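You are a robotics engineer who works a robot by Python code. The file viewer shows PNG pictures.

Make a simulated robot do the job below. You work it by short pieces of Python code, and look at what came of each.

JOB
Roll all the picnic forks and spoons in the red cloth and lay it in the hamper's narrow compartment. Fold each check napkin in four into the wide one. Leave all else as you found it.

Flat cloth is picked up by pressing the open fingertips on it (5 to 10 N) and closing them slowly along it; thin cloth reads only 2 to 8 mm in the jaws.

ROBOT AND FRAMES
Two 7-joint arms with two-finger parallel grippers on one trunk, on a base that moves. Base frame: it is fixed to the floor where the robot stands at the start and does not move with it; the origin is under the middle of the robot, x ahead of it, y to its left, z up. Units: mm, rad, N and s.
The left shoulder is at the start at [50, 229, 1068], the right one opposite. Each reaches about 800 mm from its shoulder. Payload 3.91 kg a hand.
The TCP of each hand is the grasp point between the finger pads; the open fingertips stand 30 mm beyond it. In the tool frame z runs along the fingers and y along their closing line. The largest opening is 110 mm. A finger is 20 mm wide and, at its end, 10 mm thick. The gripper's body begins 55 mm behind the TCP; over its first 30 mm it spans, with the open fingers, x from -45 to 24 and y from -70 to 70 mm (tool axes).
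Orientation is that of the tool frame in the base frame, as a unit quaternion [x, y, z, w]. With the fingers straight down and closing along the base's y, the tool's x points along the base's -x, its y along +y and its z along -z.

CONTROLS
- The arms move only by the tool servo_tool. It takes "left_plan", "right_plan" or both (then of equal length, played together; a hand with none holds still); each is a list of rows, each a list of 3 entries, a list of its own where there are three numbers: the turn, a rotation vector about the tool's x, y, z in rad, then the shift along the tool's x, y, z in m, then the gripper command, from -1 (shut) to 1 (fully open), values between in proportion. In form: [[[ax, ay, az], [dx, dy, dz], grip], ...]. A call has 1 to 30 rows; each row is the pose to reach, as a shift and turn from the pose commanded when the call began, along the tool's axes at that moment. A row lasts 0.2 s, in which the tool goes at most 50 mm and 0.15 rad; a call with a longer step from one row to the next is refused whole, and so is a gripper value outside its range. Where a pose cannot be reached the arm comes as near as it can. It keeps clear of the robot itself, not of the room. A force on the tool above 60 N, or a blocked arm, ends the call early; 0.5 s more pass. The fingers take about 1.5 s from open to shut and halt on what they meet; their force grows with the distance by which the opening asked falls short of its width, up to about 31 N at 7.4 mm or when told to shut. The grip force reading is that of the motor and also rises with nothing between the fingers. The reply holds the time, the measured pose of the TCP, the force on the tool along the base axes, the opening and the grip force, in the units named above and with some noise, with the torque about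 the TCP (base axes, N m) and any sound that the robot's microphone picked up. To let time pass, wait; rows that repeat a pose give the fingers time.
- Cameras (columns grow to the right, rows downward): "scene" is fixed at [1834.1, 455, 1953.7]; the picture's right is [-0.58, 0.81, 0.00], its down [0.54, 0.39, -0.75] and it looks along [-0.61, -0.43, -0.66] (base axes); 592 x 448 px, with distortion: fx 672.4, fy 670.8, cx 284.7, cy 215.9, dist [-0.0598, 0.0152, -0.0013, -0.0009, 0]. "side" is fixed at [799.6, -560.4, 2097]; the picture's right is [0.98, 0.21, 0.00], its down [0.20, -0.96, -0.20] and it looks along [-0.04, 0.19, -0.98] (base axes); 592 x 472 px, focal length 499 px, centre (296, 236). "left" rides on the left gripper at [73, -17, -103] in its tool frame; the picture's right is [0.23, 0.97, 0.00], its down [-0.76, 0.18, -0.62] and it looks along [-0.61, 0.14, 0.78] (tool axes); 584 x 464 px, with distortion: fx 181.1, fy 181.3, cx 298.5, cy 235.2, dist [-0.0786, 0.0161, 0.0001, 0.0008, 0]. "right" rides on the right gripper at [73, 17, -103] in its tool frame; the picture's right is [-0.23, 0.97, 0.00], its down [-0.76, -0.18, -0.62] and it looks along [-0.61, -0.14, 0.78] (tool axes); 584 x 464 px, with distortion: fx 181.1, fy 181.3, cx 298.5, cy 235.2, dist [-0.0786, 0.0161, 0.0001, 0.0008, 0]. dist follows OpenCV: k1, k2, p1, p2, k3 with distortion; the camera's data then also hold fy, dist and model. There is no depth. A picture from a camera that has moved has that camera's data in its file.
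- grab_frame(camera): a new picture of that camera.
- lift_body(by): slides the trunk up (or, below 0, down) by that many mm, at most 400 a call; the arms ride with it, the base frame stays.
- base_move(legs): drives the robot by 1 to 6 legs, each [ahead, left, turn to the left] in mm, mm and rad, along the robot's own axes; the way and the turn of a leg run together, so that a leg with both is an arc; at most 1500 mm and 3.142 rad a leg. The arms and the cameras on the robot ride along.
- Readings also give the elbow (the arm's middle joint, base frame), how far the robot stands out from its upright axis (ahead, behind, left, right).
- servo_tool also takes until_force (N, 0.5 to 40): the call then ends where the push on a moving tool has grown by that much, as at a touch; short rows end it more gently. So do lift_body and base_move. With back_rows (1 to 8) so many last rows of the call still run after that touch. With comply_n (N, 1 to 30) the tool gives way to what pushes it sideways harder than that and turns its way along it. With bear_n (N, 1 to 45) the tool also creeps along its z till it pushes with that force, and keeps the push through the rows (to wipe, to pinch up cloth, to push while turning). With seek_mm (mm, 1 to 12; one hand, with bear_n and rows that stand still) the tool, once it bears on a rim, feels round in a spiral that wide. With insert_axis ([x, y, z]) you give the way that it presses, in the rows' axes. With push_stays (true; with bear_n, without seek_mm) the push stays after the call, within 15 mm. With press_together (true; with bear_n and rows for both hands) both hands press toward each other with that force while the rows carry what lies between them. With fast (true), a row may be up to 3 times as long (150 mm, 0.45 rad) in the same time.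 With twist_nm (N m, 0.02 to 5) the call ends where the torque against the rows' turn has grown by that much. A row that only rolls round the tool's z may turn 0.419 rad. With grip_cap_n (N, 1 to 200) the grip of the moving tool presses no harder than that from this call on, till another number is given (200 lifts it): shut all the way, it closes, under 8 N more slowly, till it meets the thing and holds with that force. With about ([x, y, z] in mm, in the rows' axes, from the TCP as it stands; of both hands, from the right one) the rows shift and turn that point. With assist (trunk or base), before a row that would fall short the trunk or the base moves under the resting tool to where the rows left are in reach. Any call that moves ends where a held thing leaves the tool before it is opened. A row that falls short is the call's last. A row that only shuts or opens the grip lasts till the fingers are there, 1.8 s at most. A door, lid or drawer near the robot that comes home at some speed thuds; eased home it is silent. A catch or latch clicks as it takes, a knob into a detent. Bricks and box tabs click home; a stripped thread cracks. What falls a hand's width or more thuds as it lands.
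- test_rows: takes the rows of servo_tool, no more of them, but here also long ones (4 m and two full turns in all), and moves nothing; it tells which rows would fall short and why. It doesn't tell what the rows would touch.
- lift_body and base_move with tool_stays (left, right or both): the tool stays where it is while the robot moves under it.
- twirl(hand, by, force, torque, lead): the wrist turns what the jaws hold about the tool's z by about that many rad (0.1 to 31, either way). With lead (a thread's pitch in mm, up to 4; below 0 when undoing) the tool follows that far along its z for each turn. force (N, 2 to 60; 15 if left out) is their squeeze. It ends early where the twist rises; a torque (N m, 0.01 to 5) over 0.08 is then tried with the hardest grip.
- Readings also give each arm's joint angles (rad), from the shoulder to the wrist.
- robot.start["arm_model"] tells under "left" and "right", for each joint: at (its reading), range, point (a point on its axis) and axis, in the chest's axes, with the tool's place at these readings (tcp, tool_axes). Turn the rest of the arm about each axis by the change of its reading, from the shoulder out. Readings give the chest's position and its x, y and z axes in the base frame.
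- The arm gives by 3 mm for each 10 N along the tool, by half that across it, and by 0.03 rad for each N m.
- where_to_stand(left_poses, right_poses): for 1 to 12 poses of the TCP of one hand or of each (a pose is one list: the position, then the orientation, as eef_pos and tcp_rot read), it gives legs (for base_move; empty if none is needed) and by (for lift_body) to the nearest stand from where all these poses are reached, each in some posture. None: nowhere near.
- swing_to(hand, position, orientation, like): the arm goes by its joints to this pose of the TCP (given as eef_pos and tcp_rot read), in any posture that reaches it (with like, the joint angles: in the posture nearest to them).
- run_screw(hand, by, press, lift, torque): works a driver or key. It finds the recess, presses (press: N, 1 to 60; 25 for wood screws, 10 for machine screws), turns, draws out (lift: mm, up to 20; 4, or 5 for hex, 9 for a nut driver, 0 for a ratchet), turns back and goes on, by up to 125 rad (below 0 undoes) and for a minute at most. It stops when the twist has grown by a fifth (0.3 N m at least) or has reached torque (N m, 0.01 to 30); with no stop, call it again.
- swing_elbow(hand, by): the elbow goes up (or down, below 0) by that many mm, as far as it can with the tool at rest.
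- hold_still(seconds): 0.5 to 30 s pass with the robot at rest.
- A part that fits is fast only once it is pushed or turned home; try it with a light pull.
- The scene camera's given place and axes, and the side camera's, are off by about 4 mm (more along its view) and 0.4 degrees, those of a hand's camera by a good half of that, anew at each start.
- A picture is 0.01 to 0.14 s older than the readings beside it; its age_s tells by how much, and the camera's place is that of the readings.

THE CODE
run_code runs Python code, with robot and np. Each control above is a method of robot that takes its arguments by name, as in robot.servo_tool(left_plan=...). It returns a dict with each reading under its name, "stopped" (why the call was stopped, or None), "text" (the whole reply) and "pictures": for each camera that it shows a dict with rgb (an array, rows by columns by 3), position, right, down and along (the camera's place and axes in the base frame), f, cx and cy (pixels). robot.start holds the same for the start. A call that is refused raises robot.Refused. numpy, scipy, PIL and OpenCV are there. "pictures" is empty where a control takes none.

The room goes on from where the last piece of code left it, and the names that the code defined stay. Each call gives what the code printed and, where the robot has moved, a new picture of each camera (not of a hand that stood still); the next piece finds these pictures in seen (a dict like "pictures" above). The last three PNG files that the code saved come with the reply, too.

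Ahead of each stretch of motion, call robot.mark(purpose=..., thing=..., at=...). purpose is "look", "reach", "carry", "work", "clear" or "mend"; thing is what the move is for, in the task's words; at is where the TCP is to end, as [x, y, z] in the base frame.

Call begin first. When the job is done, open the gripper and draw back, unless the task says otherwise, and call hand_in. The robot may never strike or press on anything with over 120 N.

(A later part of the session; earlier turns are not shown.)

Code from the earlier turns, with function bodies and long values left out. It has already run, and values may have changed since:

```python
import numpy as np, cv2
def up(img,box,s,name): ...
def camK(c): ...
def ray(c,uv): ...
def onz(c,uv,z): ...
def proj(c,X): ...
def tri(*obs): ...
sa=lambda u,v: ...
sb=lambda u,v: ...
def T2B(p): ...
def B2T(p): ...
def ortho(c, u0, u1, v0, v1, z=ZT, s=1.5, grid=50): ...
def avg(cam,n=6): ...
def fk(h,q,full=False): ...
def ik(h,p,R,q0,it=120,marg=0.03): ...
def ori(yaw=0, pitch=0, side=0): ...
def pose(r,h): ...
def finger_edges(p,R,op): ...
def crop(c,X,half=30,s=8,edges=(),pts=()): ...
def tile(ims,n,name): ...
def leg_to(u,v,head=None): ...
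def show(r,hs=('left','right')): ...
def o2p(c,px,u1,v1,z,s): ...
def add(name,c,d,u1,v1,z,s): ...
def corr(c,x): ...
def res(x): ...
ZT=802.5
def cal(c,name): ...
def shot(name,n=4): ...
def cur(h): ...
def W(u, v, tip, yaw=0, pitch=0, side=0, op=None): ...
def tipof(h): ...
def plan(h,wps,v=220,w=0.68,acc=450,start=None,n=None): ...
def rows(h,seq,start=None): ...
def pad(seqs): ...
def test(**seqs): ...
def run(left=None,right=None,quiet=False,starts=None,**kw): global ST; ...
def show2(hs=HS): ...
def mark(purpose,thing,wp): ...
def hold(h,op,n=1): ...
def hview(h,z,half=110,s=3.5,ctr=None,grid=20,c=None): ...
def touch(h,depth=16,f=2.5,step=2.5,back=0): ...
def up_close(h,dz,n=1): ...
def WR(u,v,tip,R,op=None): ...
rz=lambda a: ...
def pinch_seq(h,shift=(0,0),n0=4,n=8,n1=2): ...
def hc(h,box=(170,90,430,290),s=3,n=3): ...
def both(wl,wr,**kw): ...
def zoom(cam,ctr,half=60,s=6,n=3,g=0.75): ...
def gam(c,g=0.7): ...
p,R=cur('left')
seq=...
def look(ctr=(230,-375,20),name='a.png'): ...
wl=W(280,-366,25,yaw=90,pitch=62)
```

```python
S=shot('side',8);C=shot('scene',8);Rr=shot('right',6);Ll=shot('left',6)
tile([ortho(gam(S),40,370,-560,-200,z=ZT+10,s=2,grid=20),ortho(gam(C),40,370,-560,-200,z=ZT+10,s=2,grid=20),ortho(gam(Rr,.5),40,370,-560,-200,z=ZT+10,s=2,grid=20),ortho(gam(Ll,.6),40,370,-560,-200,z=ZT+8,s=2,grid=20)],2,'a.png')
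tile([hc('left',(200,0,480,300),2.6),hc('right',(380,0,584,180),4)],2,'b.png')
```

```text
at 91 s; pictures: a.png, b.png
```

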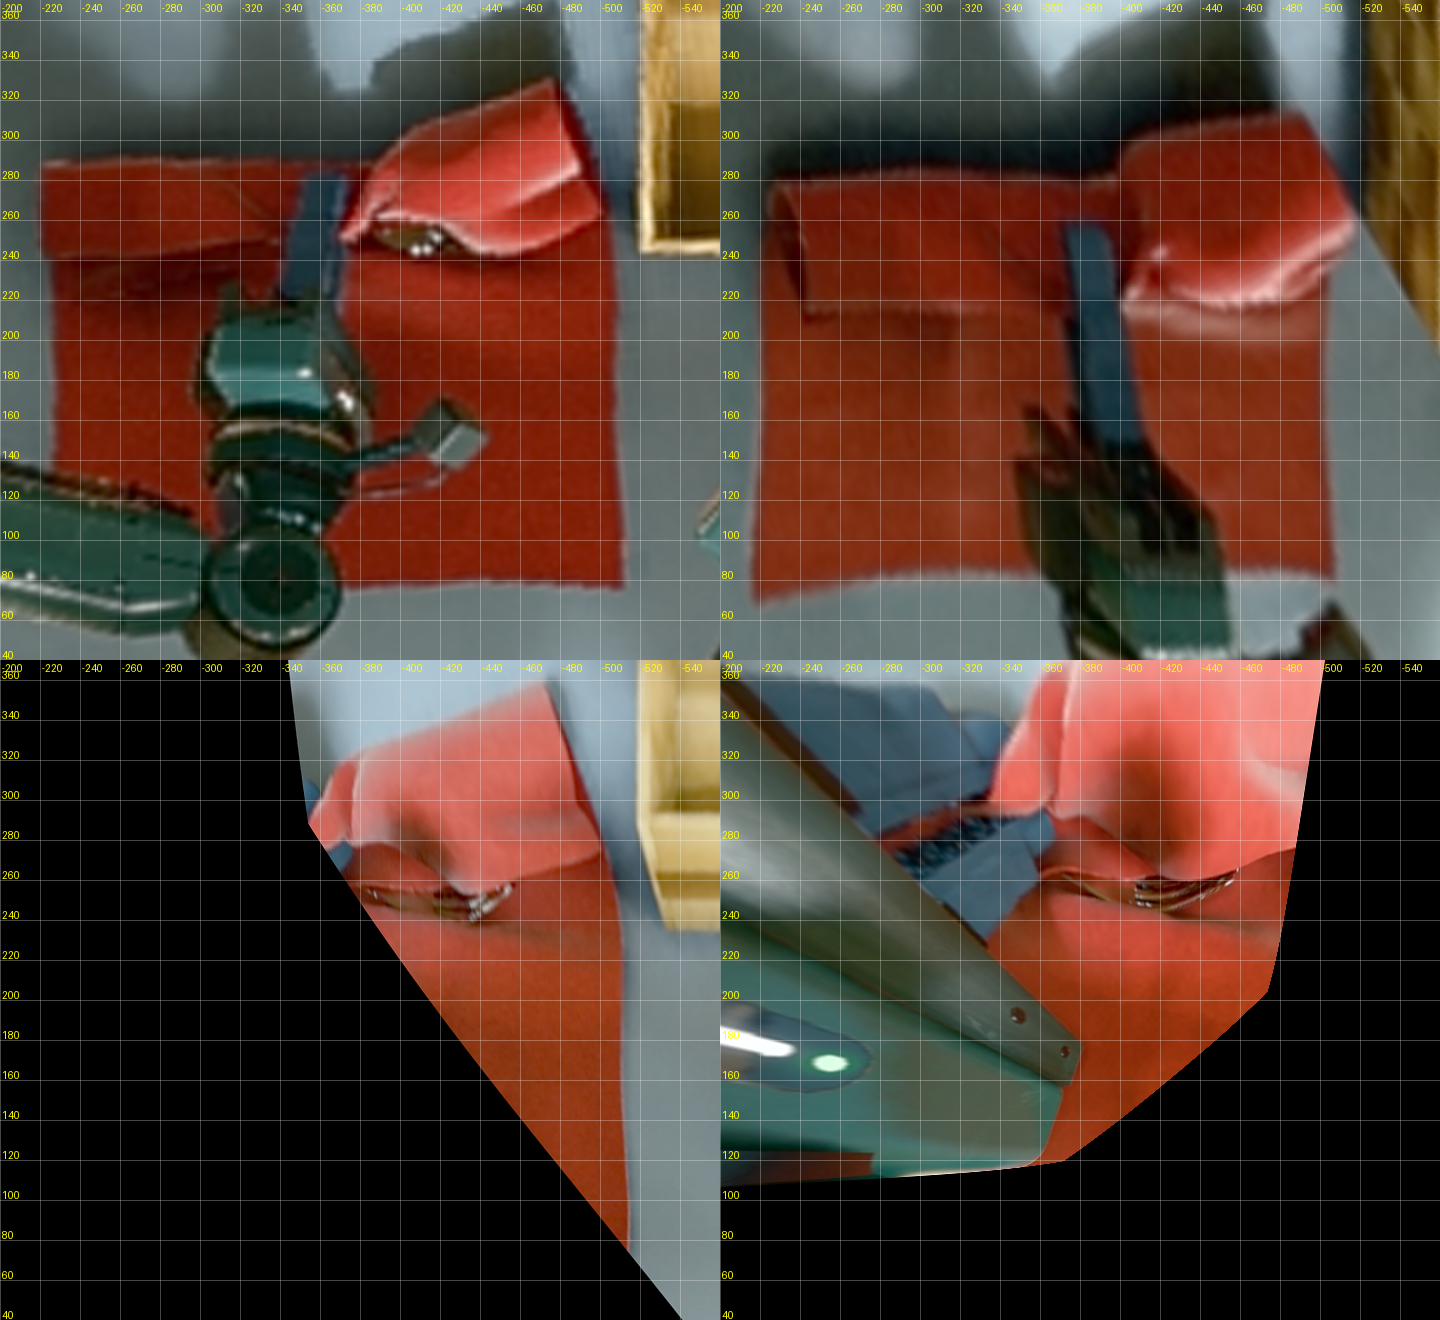

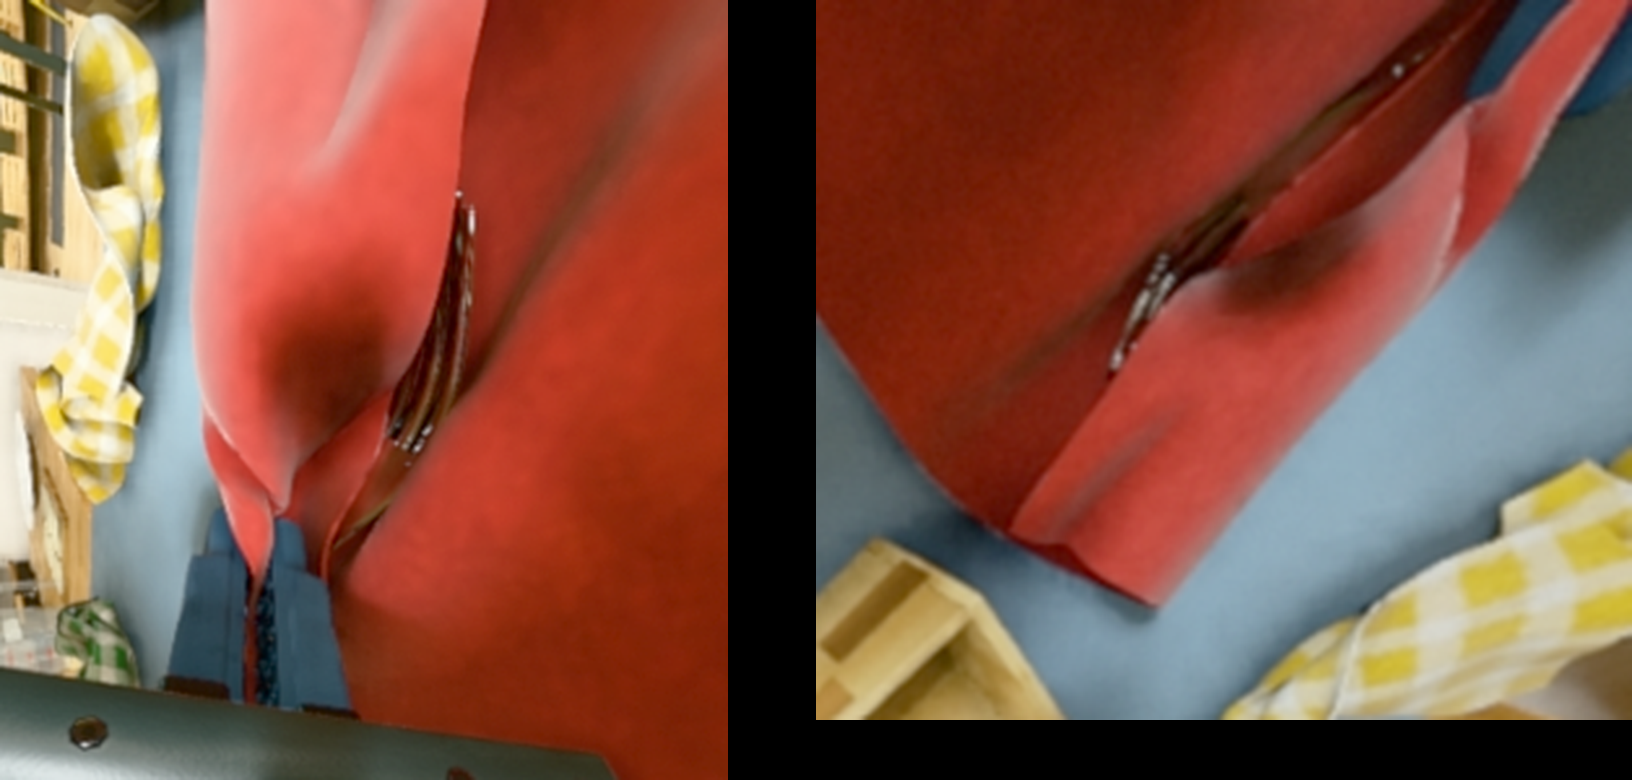

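```python
wl=W(236,-368,30,yaw=90,pitch=15)
mark('mend','red cloth',wl)
run(left=plan('left',[W(264,-366,44,yaw=90,pitch=38),W(242,-368,43,yaw=90,pitch=20),wl],v=120,w=0.55))
look((250,-375,20))
```

```text
t 93.5 stopped: None ["left joints allow a turn about the tool's z of: [2.967, -3.316]"]
  left tip [ 235.6 -368.    30.9] z [ 0.26 -0.01 -0.97] y [-0.97 -0.   -0.26] F [0.6 0.3 0. ] op 5.2 gf 12.3 q [ 1.65  0.31 -1.71  1.82 -1.79  1.42 -0.02]
at 94 s; pictures: scene, left, side, a.png
```

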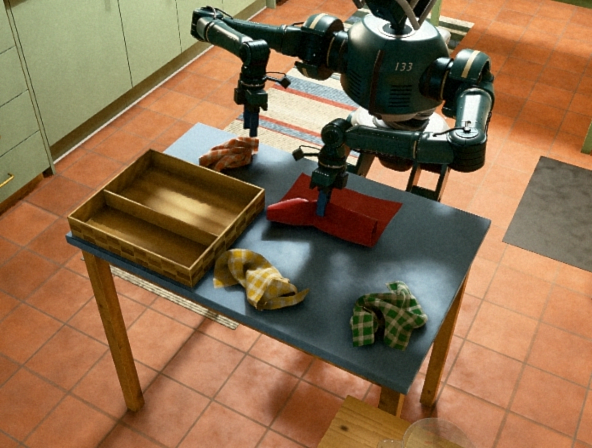

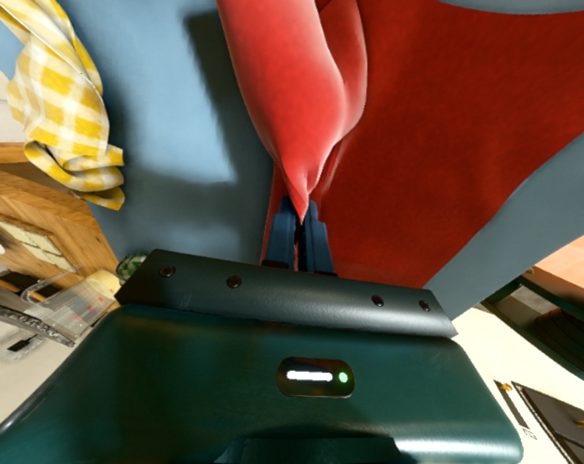

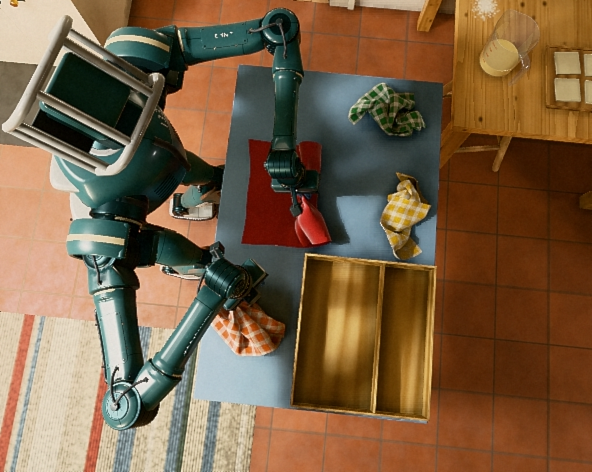

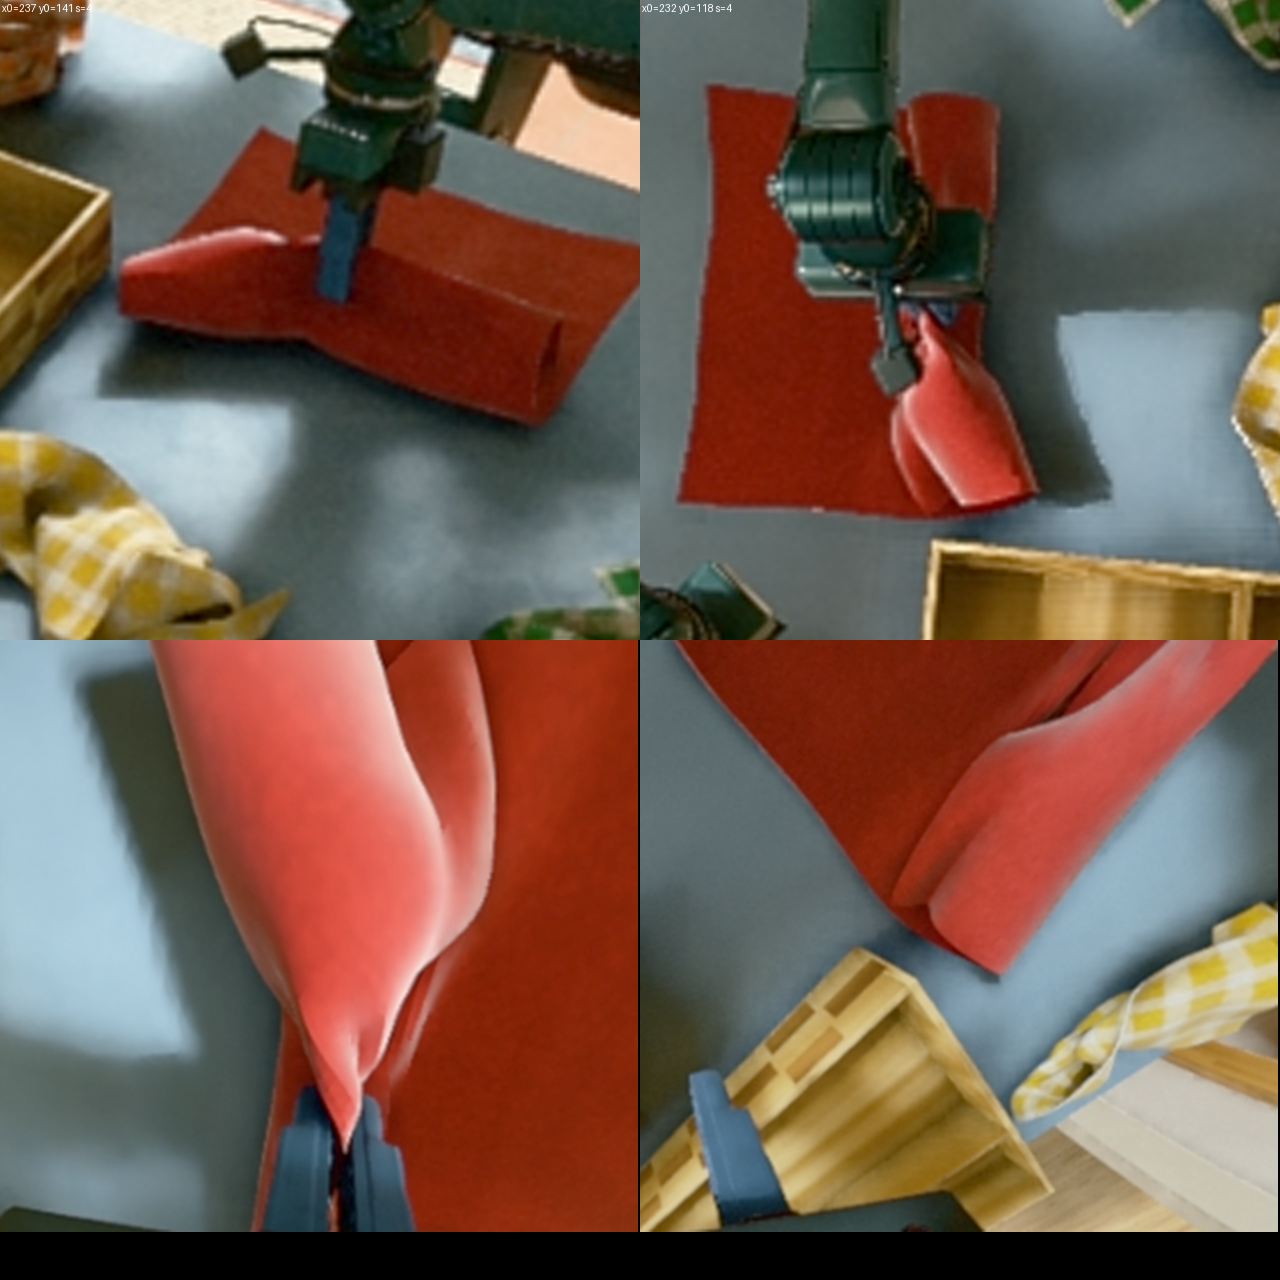

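```python
touch('left',depth=24,f=2,step=4)
p,R=cur('left')
run(left=[(p,R,15.),(p,R,25.),(p+[0,0,3],R,36.)],quiet=True)
t=tipof('left')
wl=W(104,-252,30,yaw=90,op=36);wr=W(104,-478,32,yaw=-90,op=36)
mark('reach','red cloth',wl)
sl=plan('left',[W(t[0]-8,t[1],75,yaw=90,pitch=12,op=38),W(160,-290,85,yaw=90,pitch=4,op=36),wl],v=170)
sr=plan('right',[W(112,-540,85,yaw=-75,pitch=3,op=36),wr],n=len(sl)+3)
test(left=sl,right=sr);run(left=sl,right=sr)
S=shot('side',6);C=shot('scene',6)
tile([ortho(gam(S),40,370,-560,-200,z=ZT+10,s=2,grid=20),ortho(gam(C),40,370,-560,-200,z=ZT+10,s=2,grid=20),hview('left',-1,half=165,s=2),hview('right',2,half=165,s=2)],2,'a.png')
```

```text
t 95.0 stopped: stopped in row 4 (left hand): the force on the tool changed by as much as was asked; the commanded pose now lies on the row's line, as far along as the tool got ["left joints allow a turn about the tool's z of: [2.967, -3.316]", "stopped in row 4 (left hand): the force on the tool changed by as much as was asked; the commanded pose now lies on the row's line, as far along as the tool got"]
  left tip [ 235.6 -367.9   19.8] z [ 0.26 -0.01 -0.97] y [-0.97  0.   -0.26] F [ 0.4 -0.  -0.4] op 4.4 gf 9.7 q [ 1.63  0.3  -1.72  1.82 -1.81  1.41 -0.02]
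12 rows: every row is in reach
t 99.4 stopped: None ["left joints allow a turn about the tool's z of: [2.967, -2.967]", "right joints allow a turn about the tool's z of: [2.967, -2.967]"]
  left tip [ 104.5 -252.    30.2] z [ 0.  0. -1.] y [-1.  0. -0.] F [ 0.4 -0.3  0. ] op 36.4 gf 0.1 q [ 1.61  0.73 -1.65  2.3  -1.58  1.51 -0.  ]
  right tip [ 104.1 -477.7   32.1] z [ 0.  0. -1.] y [ 1. -0.  0.] F [-0.5  0.3  0.6] op 35.4 gf 0.1 q [ 1.72  0.65 -1.75  2.27 -1.54  1.43  0.03]
at 99 s; pictures: scene, right, left, side, a.png
```

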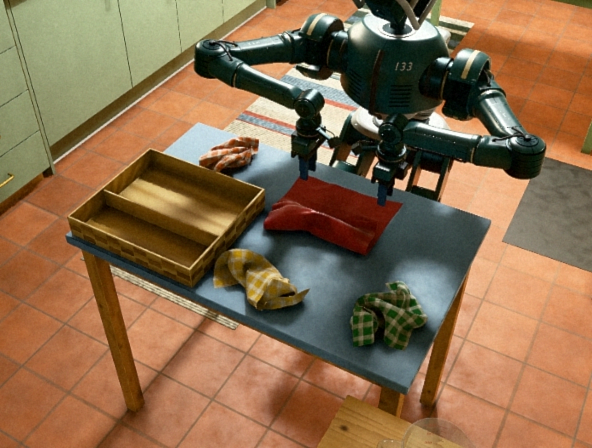

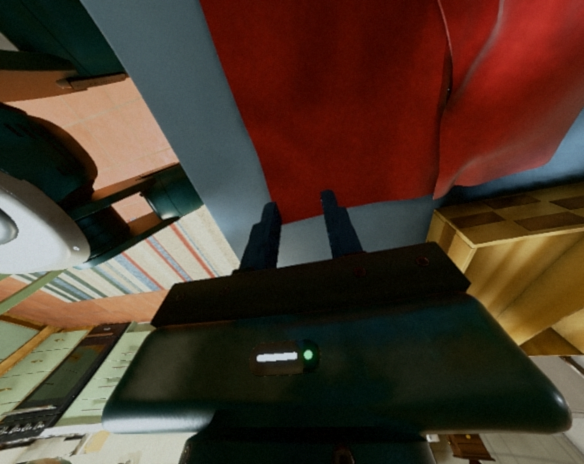

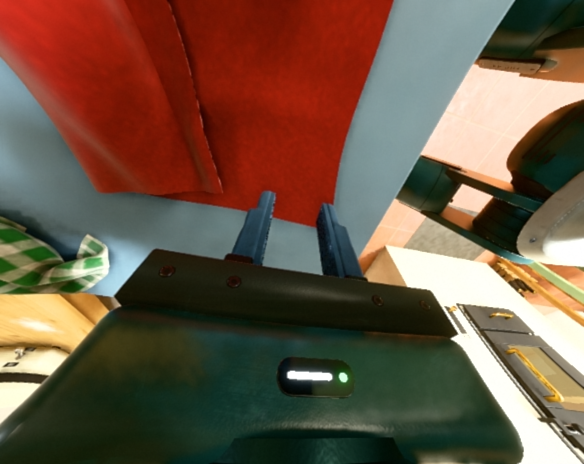

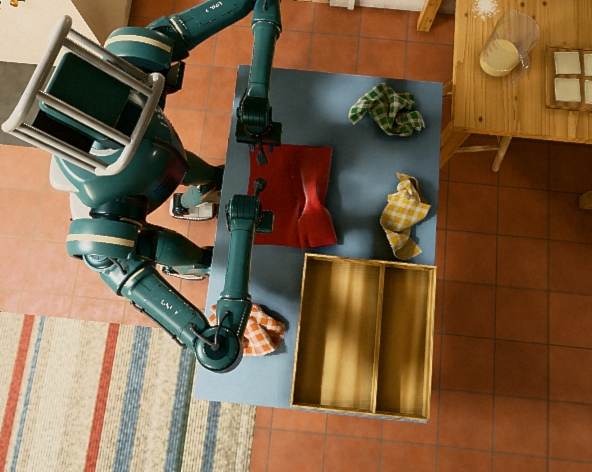

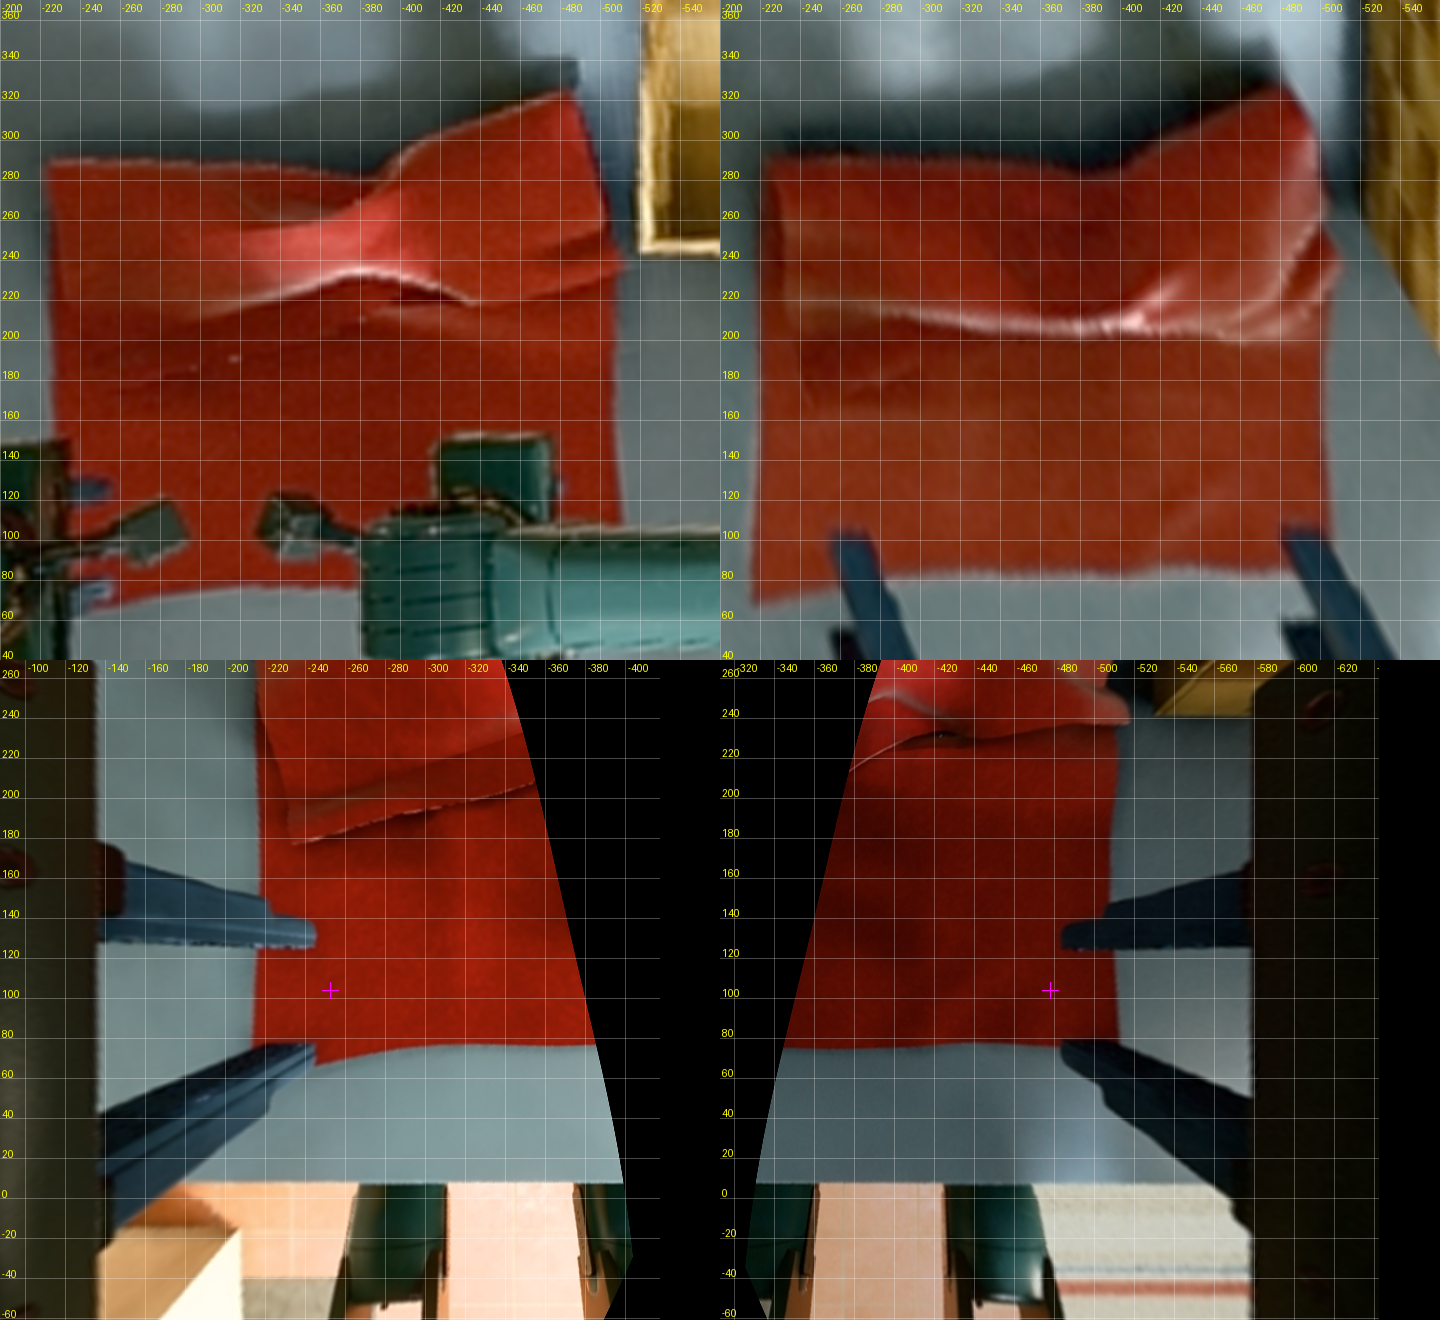

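```python
run(left=plan('left',[W(95,-250,1,yaw=90)],v=70),right=plan('right',[W(103,-478,3.5,yaw=-90)],v=70),quiet=True,grip_cap_n=200)
mark('work','red cloth',W(107,-250,0,yaw=90))
run(left=pinch_seq('left',(12,0)),right=pinch_seq('right',(12,0)),bear_n=7)
tile([hc('left',(150,0,430,260),2.5),hc('right',(150,0,430,260),2.5)],2,'a.png')
```

```text
t 103.4 stopped: None ["left joints allow a turn about the tool's z of: [2.967, -2.967]", "right joints allow a turn about the tool's z of: [2.967, -2.967]"]
  left tip [ 105.5 -250.6   -1.8] z [-0. -0. -1.] y [-1.  0.  0.] F [-1.9 -0.7  7.5] op 7.0 gf 13.4 q [ 1.56  0.73 -1.72  2.28 -1.68  1.46 -0.01]
  right tip [ 113.2 -478.3    1. ] z [-0.  0. -1.] y [ 1.    0.01 -0.  ] F [-2.1  0.7  7.3] op 7.0 gf 13.3 q [ 1.66  0.64 -1.81  2.22 -1.62  1.38 -0.  ]
at 103 s; pictures: scene, right, left, side, a.png
```

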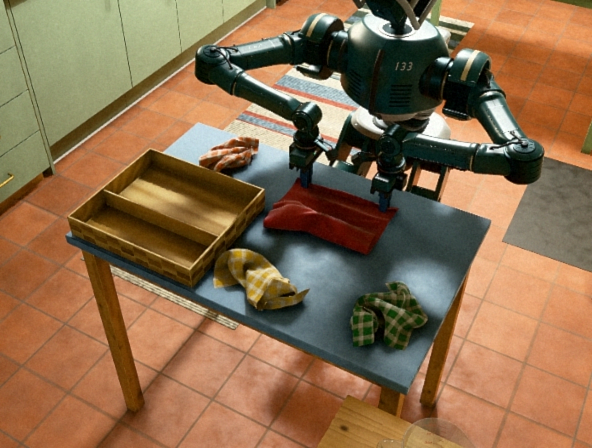

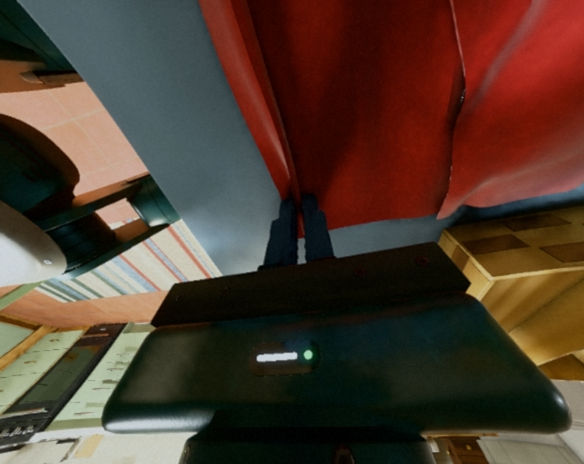

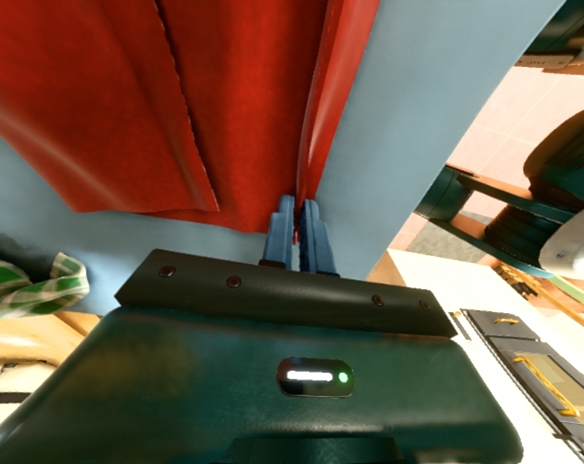

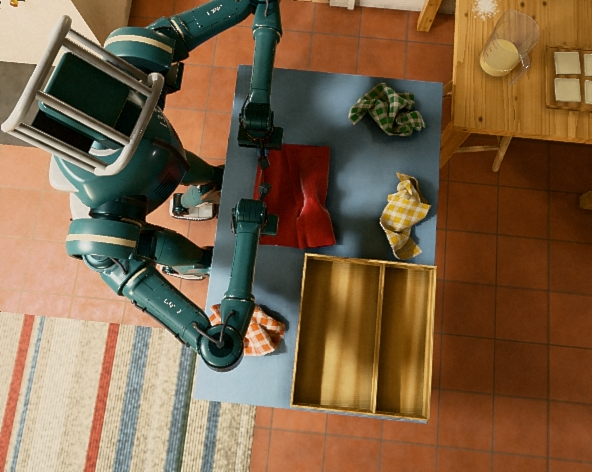

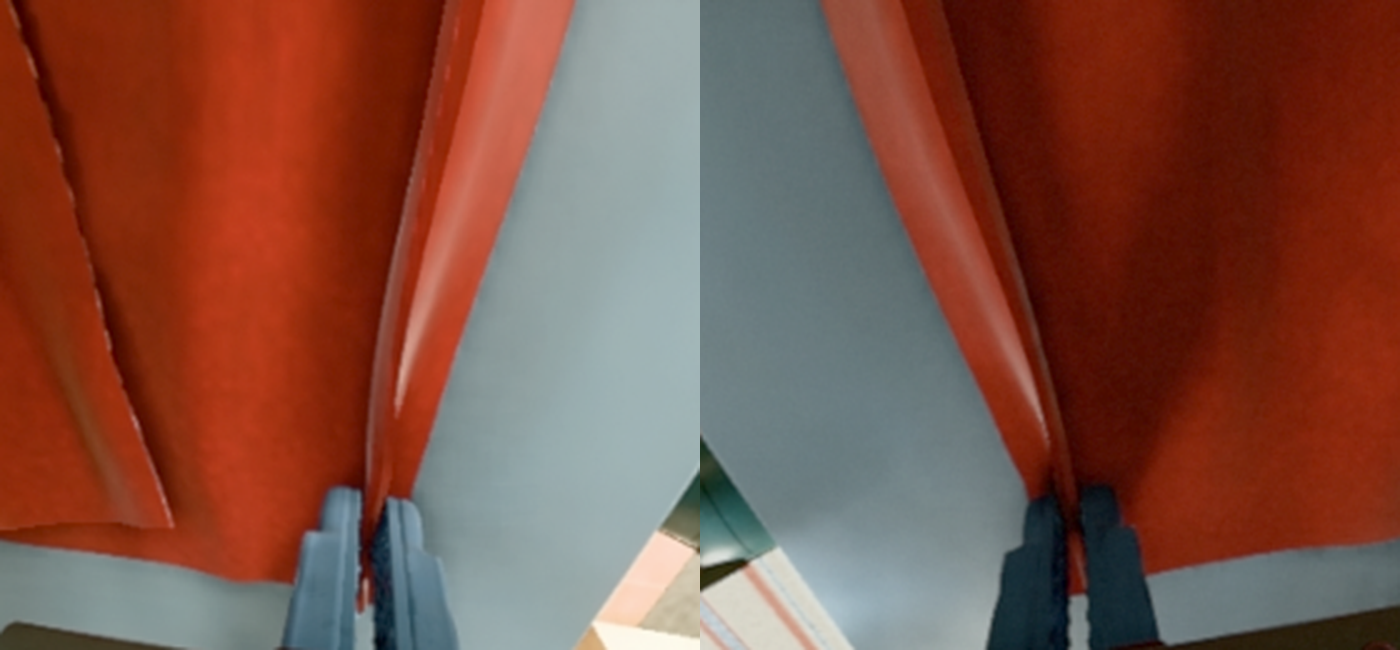

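```python
arc=[(118,35,0),(160,88,0),(220,110,-5),(275,98,-12),(305,70,-18)]
mark('work','red cloth',W(305,-250,68,yaw=90,pitch=-18))
m=both([W(u-3,-250,z-3,yaw=90,pitch=p) for u,z,p in arc],[W(u+5,-478,z,yaw=-90,pitch=p) for u,z,p in arc],v=110)
test(**m);run(**m)
def look2(u0=150,u1=450,name='a.png',z=10):
    S=shot('side',6);C=shot('scene',6)
    tile([ortho(gam(S),u0,u1,-550,-200,z=ZT+z,s=2,grid=20),zoom('scene',((u0+u1)/2,-370,20),75,4),hc('left',(130,0,440,260),2.25),hc('right',(150,0,460,260),2.25)],2,name)
look2()
```

```text
14 rows: every row is in reach
t 106.8 stopped: None ["left joints allow a turn about the tool's z of: [2.094, -3.84]", "right joints allow a turn about the tool's z of: [4.014, -2.094]"]
  left tip [ 302.7 -248.9   64.8] z [-0.31  0.   -0.95] y [-0.95 -0.01  0.31] F [ 0.2 -0.2 -0.3] op 6.8 gf 12.7 q [ 1.62  0.35 -1.61  1.1  -1.31  1.8  -0.78]
  right tip [ 310.8 -478.1   67.1] z [-0.31  0.   -0.95] y [ 0.95 -0.   -0.31] F [-0.5 -0.1  0.5] op 7.0 gf 12.9 q [ 1.66  0.25 -1.69  0.99 -1.23  1.77 -0.83]
at 109 s; pictures: scene, right, left, side, a.png
```

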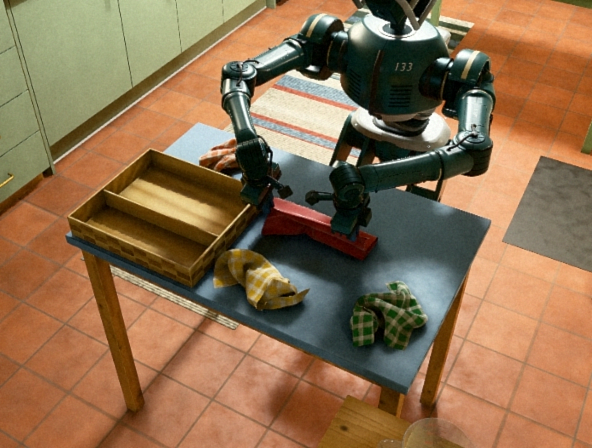

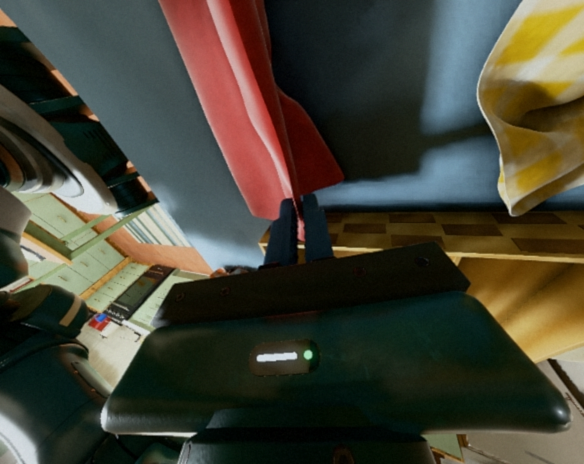

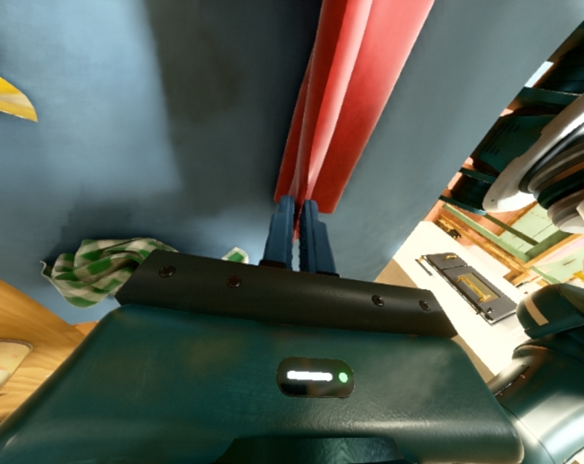

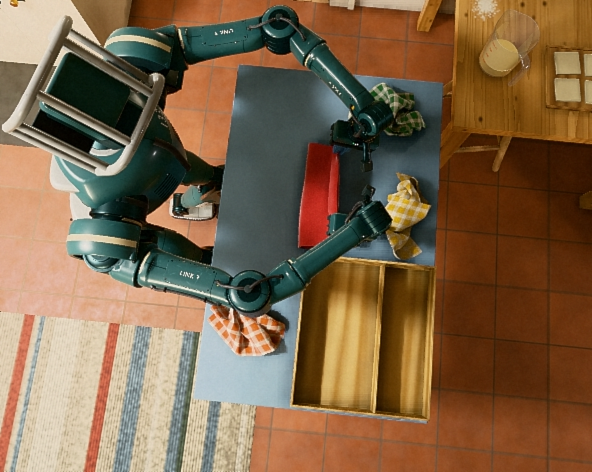

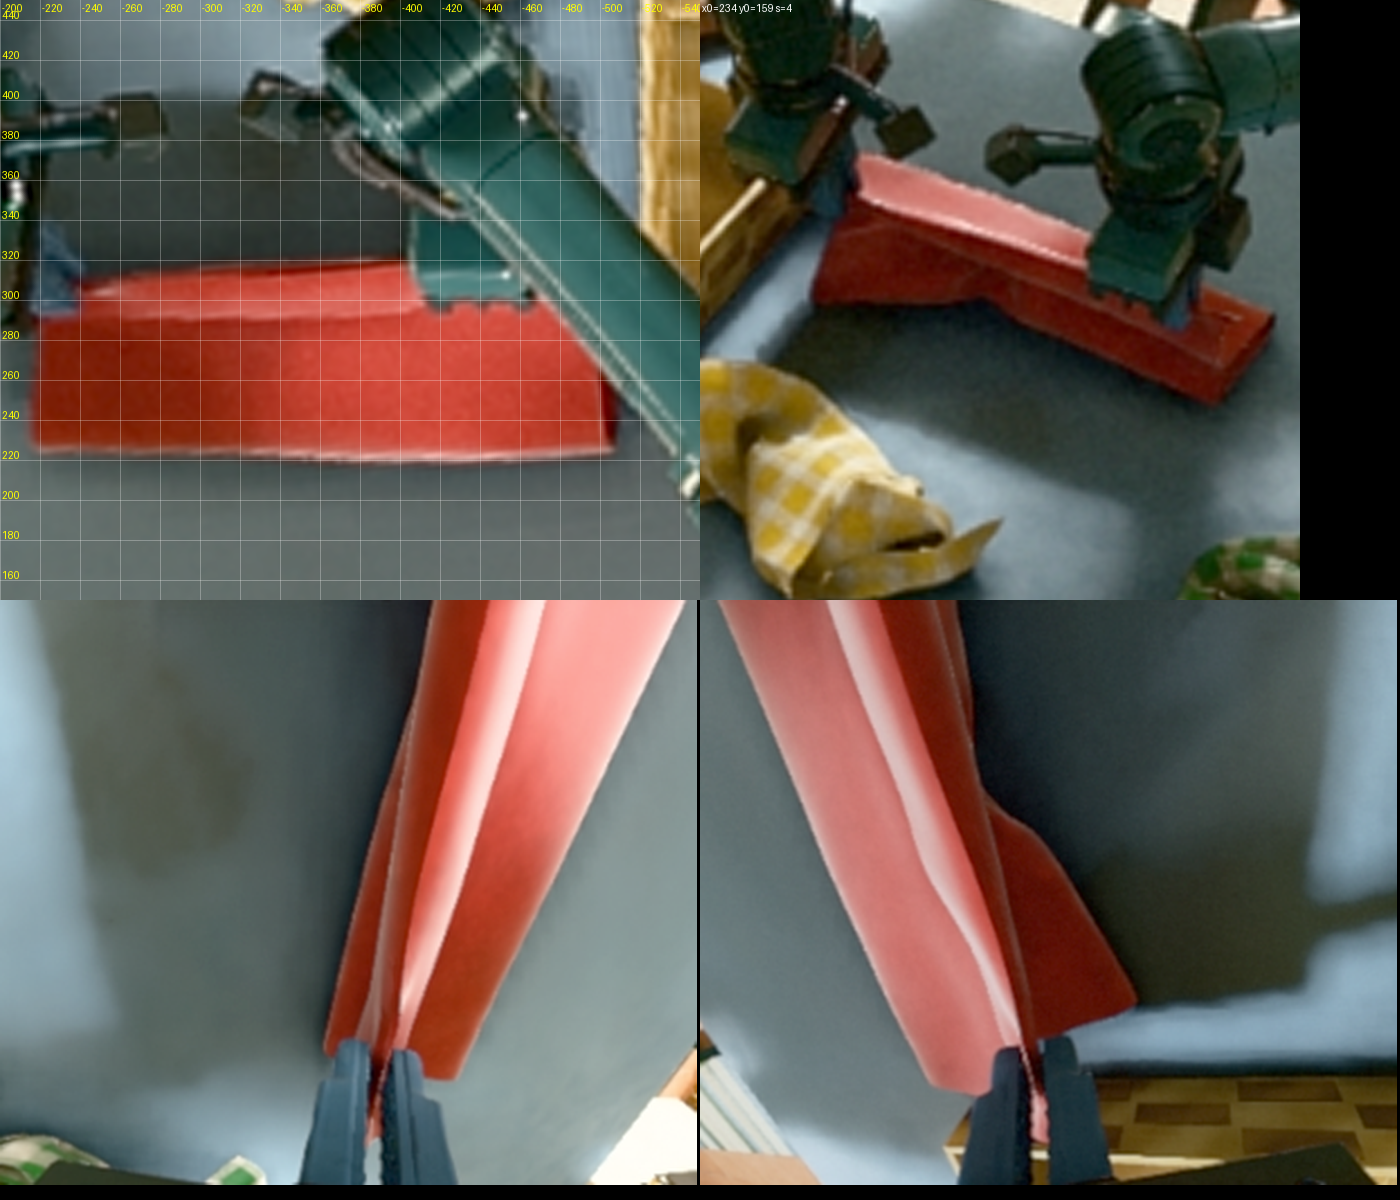

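```python
mark('work','red cloth',W(345,-250,16,yaw=90,pitch=-13))
m=both([W(330,-250,45,yaw=90,pitch=-16),W(345,-250,16,yaw=90,pitch=-13)],[W(342,-478,50,yaw=-90,pitch=-15),W(358,-478,22,yaw=-90,pitch=-12)],v=60)
test(**m);run(**m)
look2()
```

```text
6 rows: every row is in reach
t 110.5 stopped: None ["left joints allow a turn about the tool's z of: [2.094, -4.014]", "right joints allow a turn about the tool's z of: [4.014, -1.92]"]
  left tip [ 344.9 -250.2   16. ] z [-0.23  0.   -0.97] y [-0.97  0.    0.23] F [ 0.6 -0.3 -0.1] op 6.8 gf 12.4 q [ 1.55  0.26 -1.64  0.9  -1.4   1.68 -0.92]
  right tip [ 358.7 -477.9   22.6] z [-0.21 -0.   -0.98] y [ 0.98 -0.01 -0.21] F [-0.7  0.2  0.3] op 7.0 gf 13.1 q [ 1.59  0.15 -1.73  0.76 -1.33  1.66 -0.97]
at 111 s; pictures: scene, right, left, side, a.png
```

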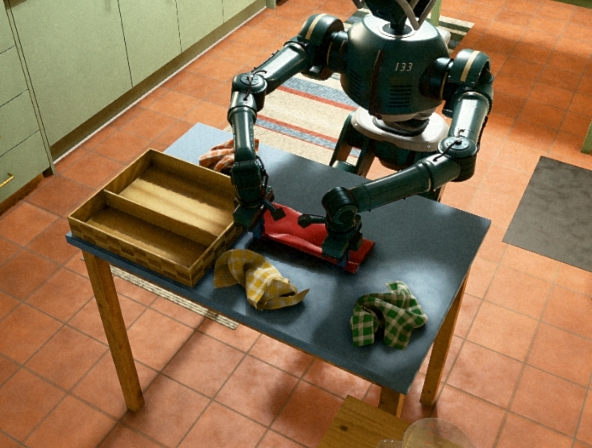

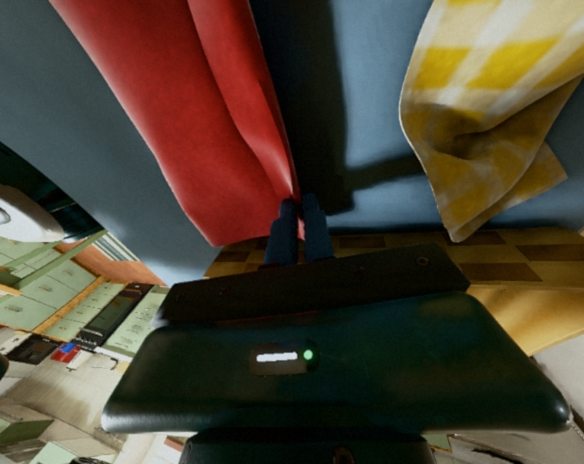

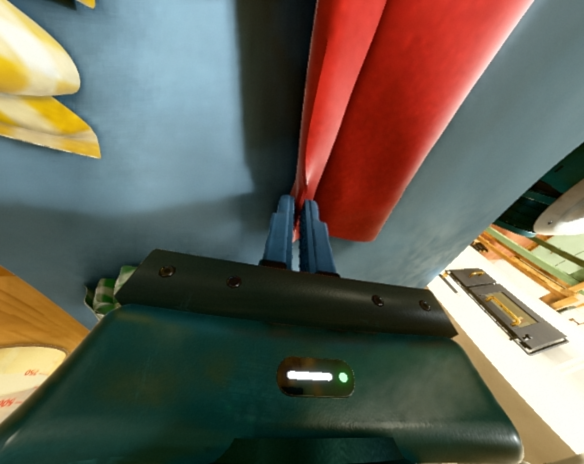

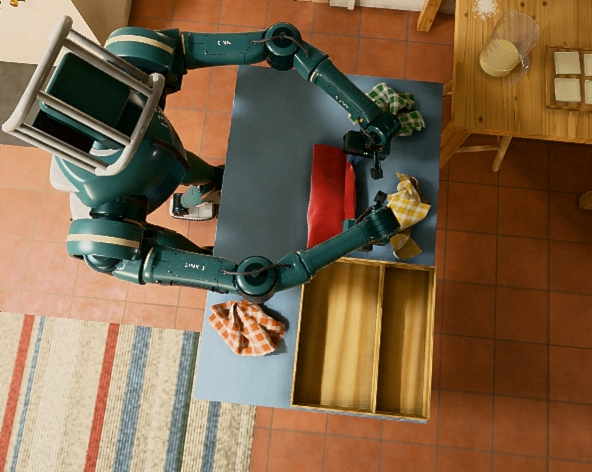

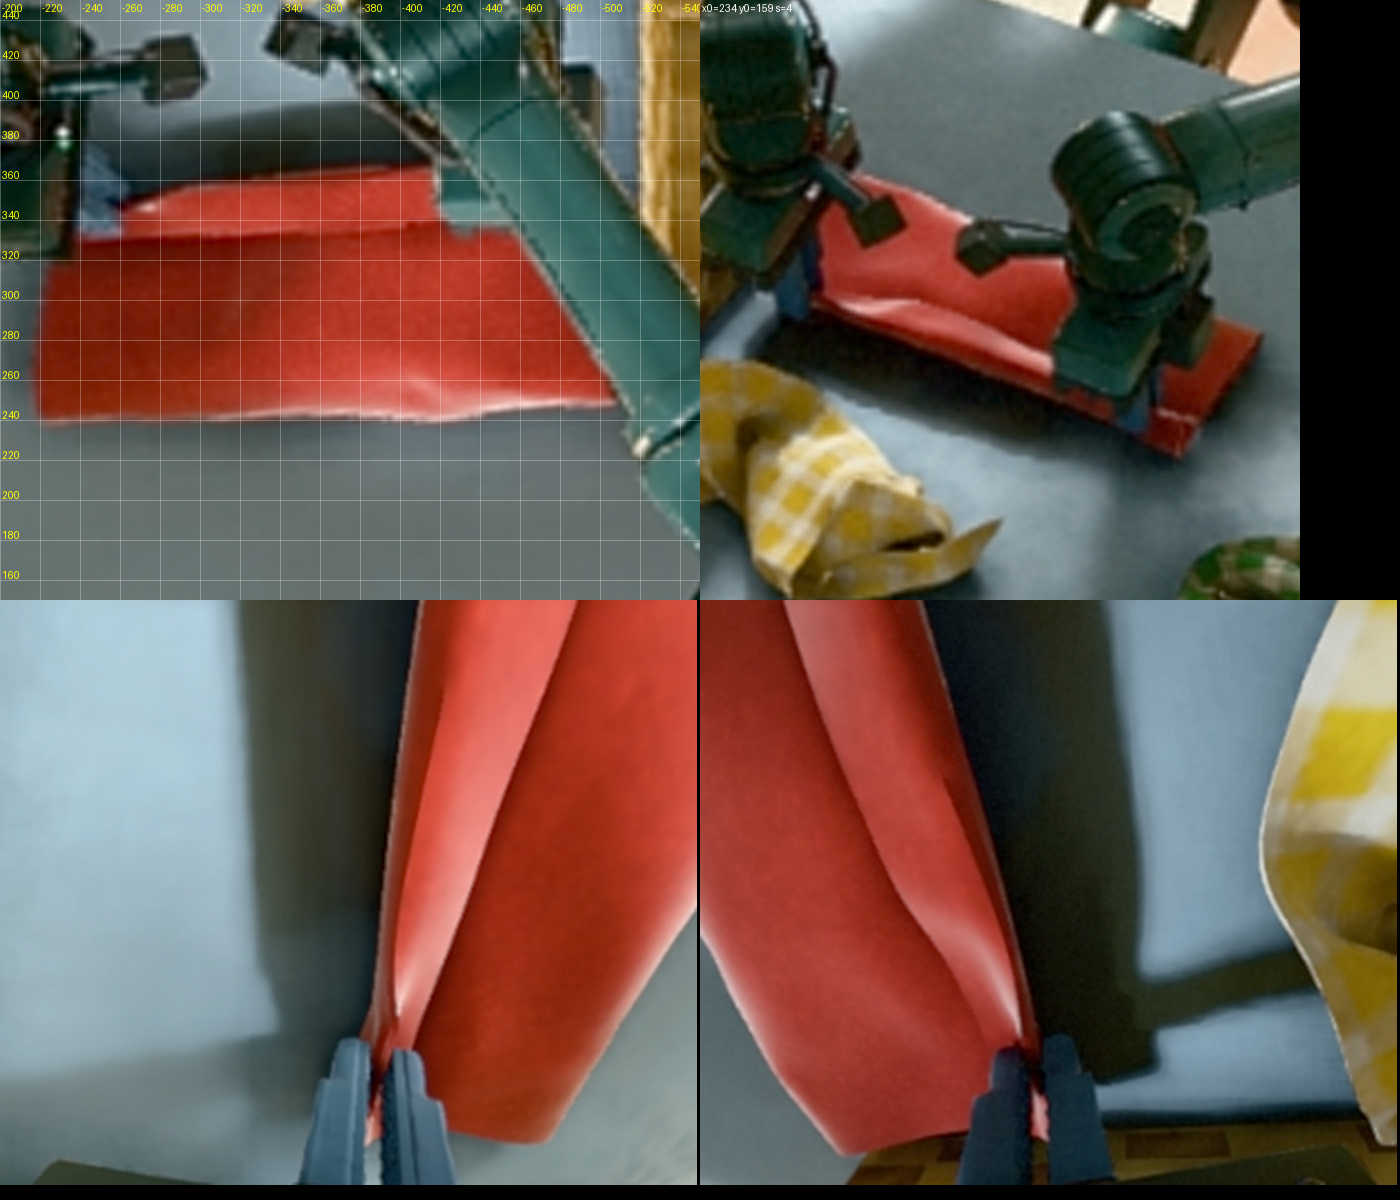

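```python
run(left=hold('left',20),right=hold('right',20),quiet=True)
wl=W(285,-256,75,yaw=90,op=100);wr=W(290,-476,80,yaw=-90,op=100)
mark('reach','red cloth',wl)
m=both([W(358,-250,40,yaw=90,pitch=-8,op=22),W(350,-251,72,yaw=90,pitch=-6,op=40),wl],[W(371,-478,45,yaw=-90,pitch=-7,op=22),W(360,-478,78,yaw=-90,pitch=-5,op=40),wr],v=110)
test(**m);run(**m)
look2()
```

```text
7 rows: every row is in reach
t 113.4 stopped: None ["left joints allow a turn about the tool's z of: [2.443, -3.491]", "right joints allow a turn about the tool's z of: [3.84, -2.443]"]
  left tip [ 284.9 -255.5   75.1] z [ 0.01 -0.01 -1.  ] y [-1.    0.   -0.01] F [ 0.3 -0.5 -0.3] op 99.8 gf 0.0 q [ 1.7   0.53 -1.64  1.57 -1.46  1.56 -0.53]
  right tip [ 289.2 -476.4   80.1] z [ 0.  0. -1.] y [1.   0.01 0.  ] F [0.  0.4 0.2] op 99.6 gf 0.1 q [ 1.77  0.47 -1.72  1.52 -1.39  1.52 -0.55]
at 113 s; pictures: scene, right, left, side, a.png
```

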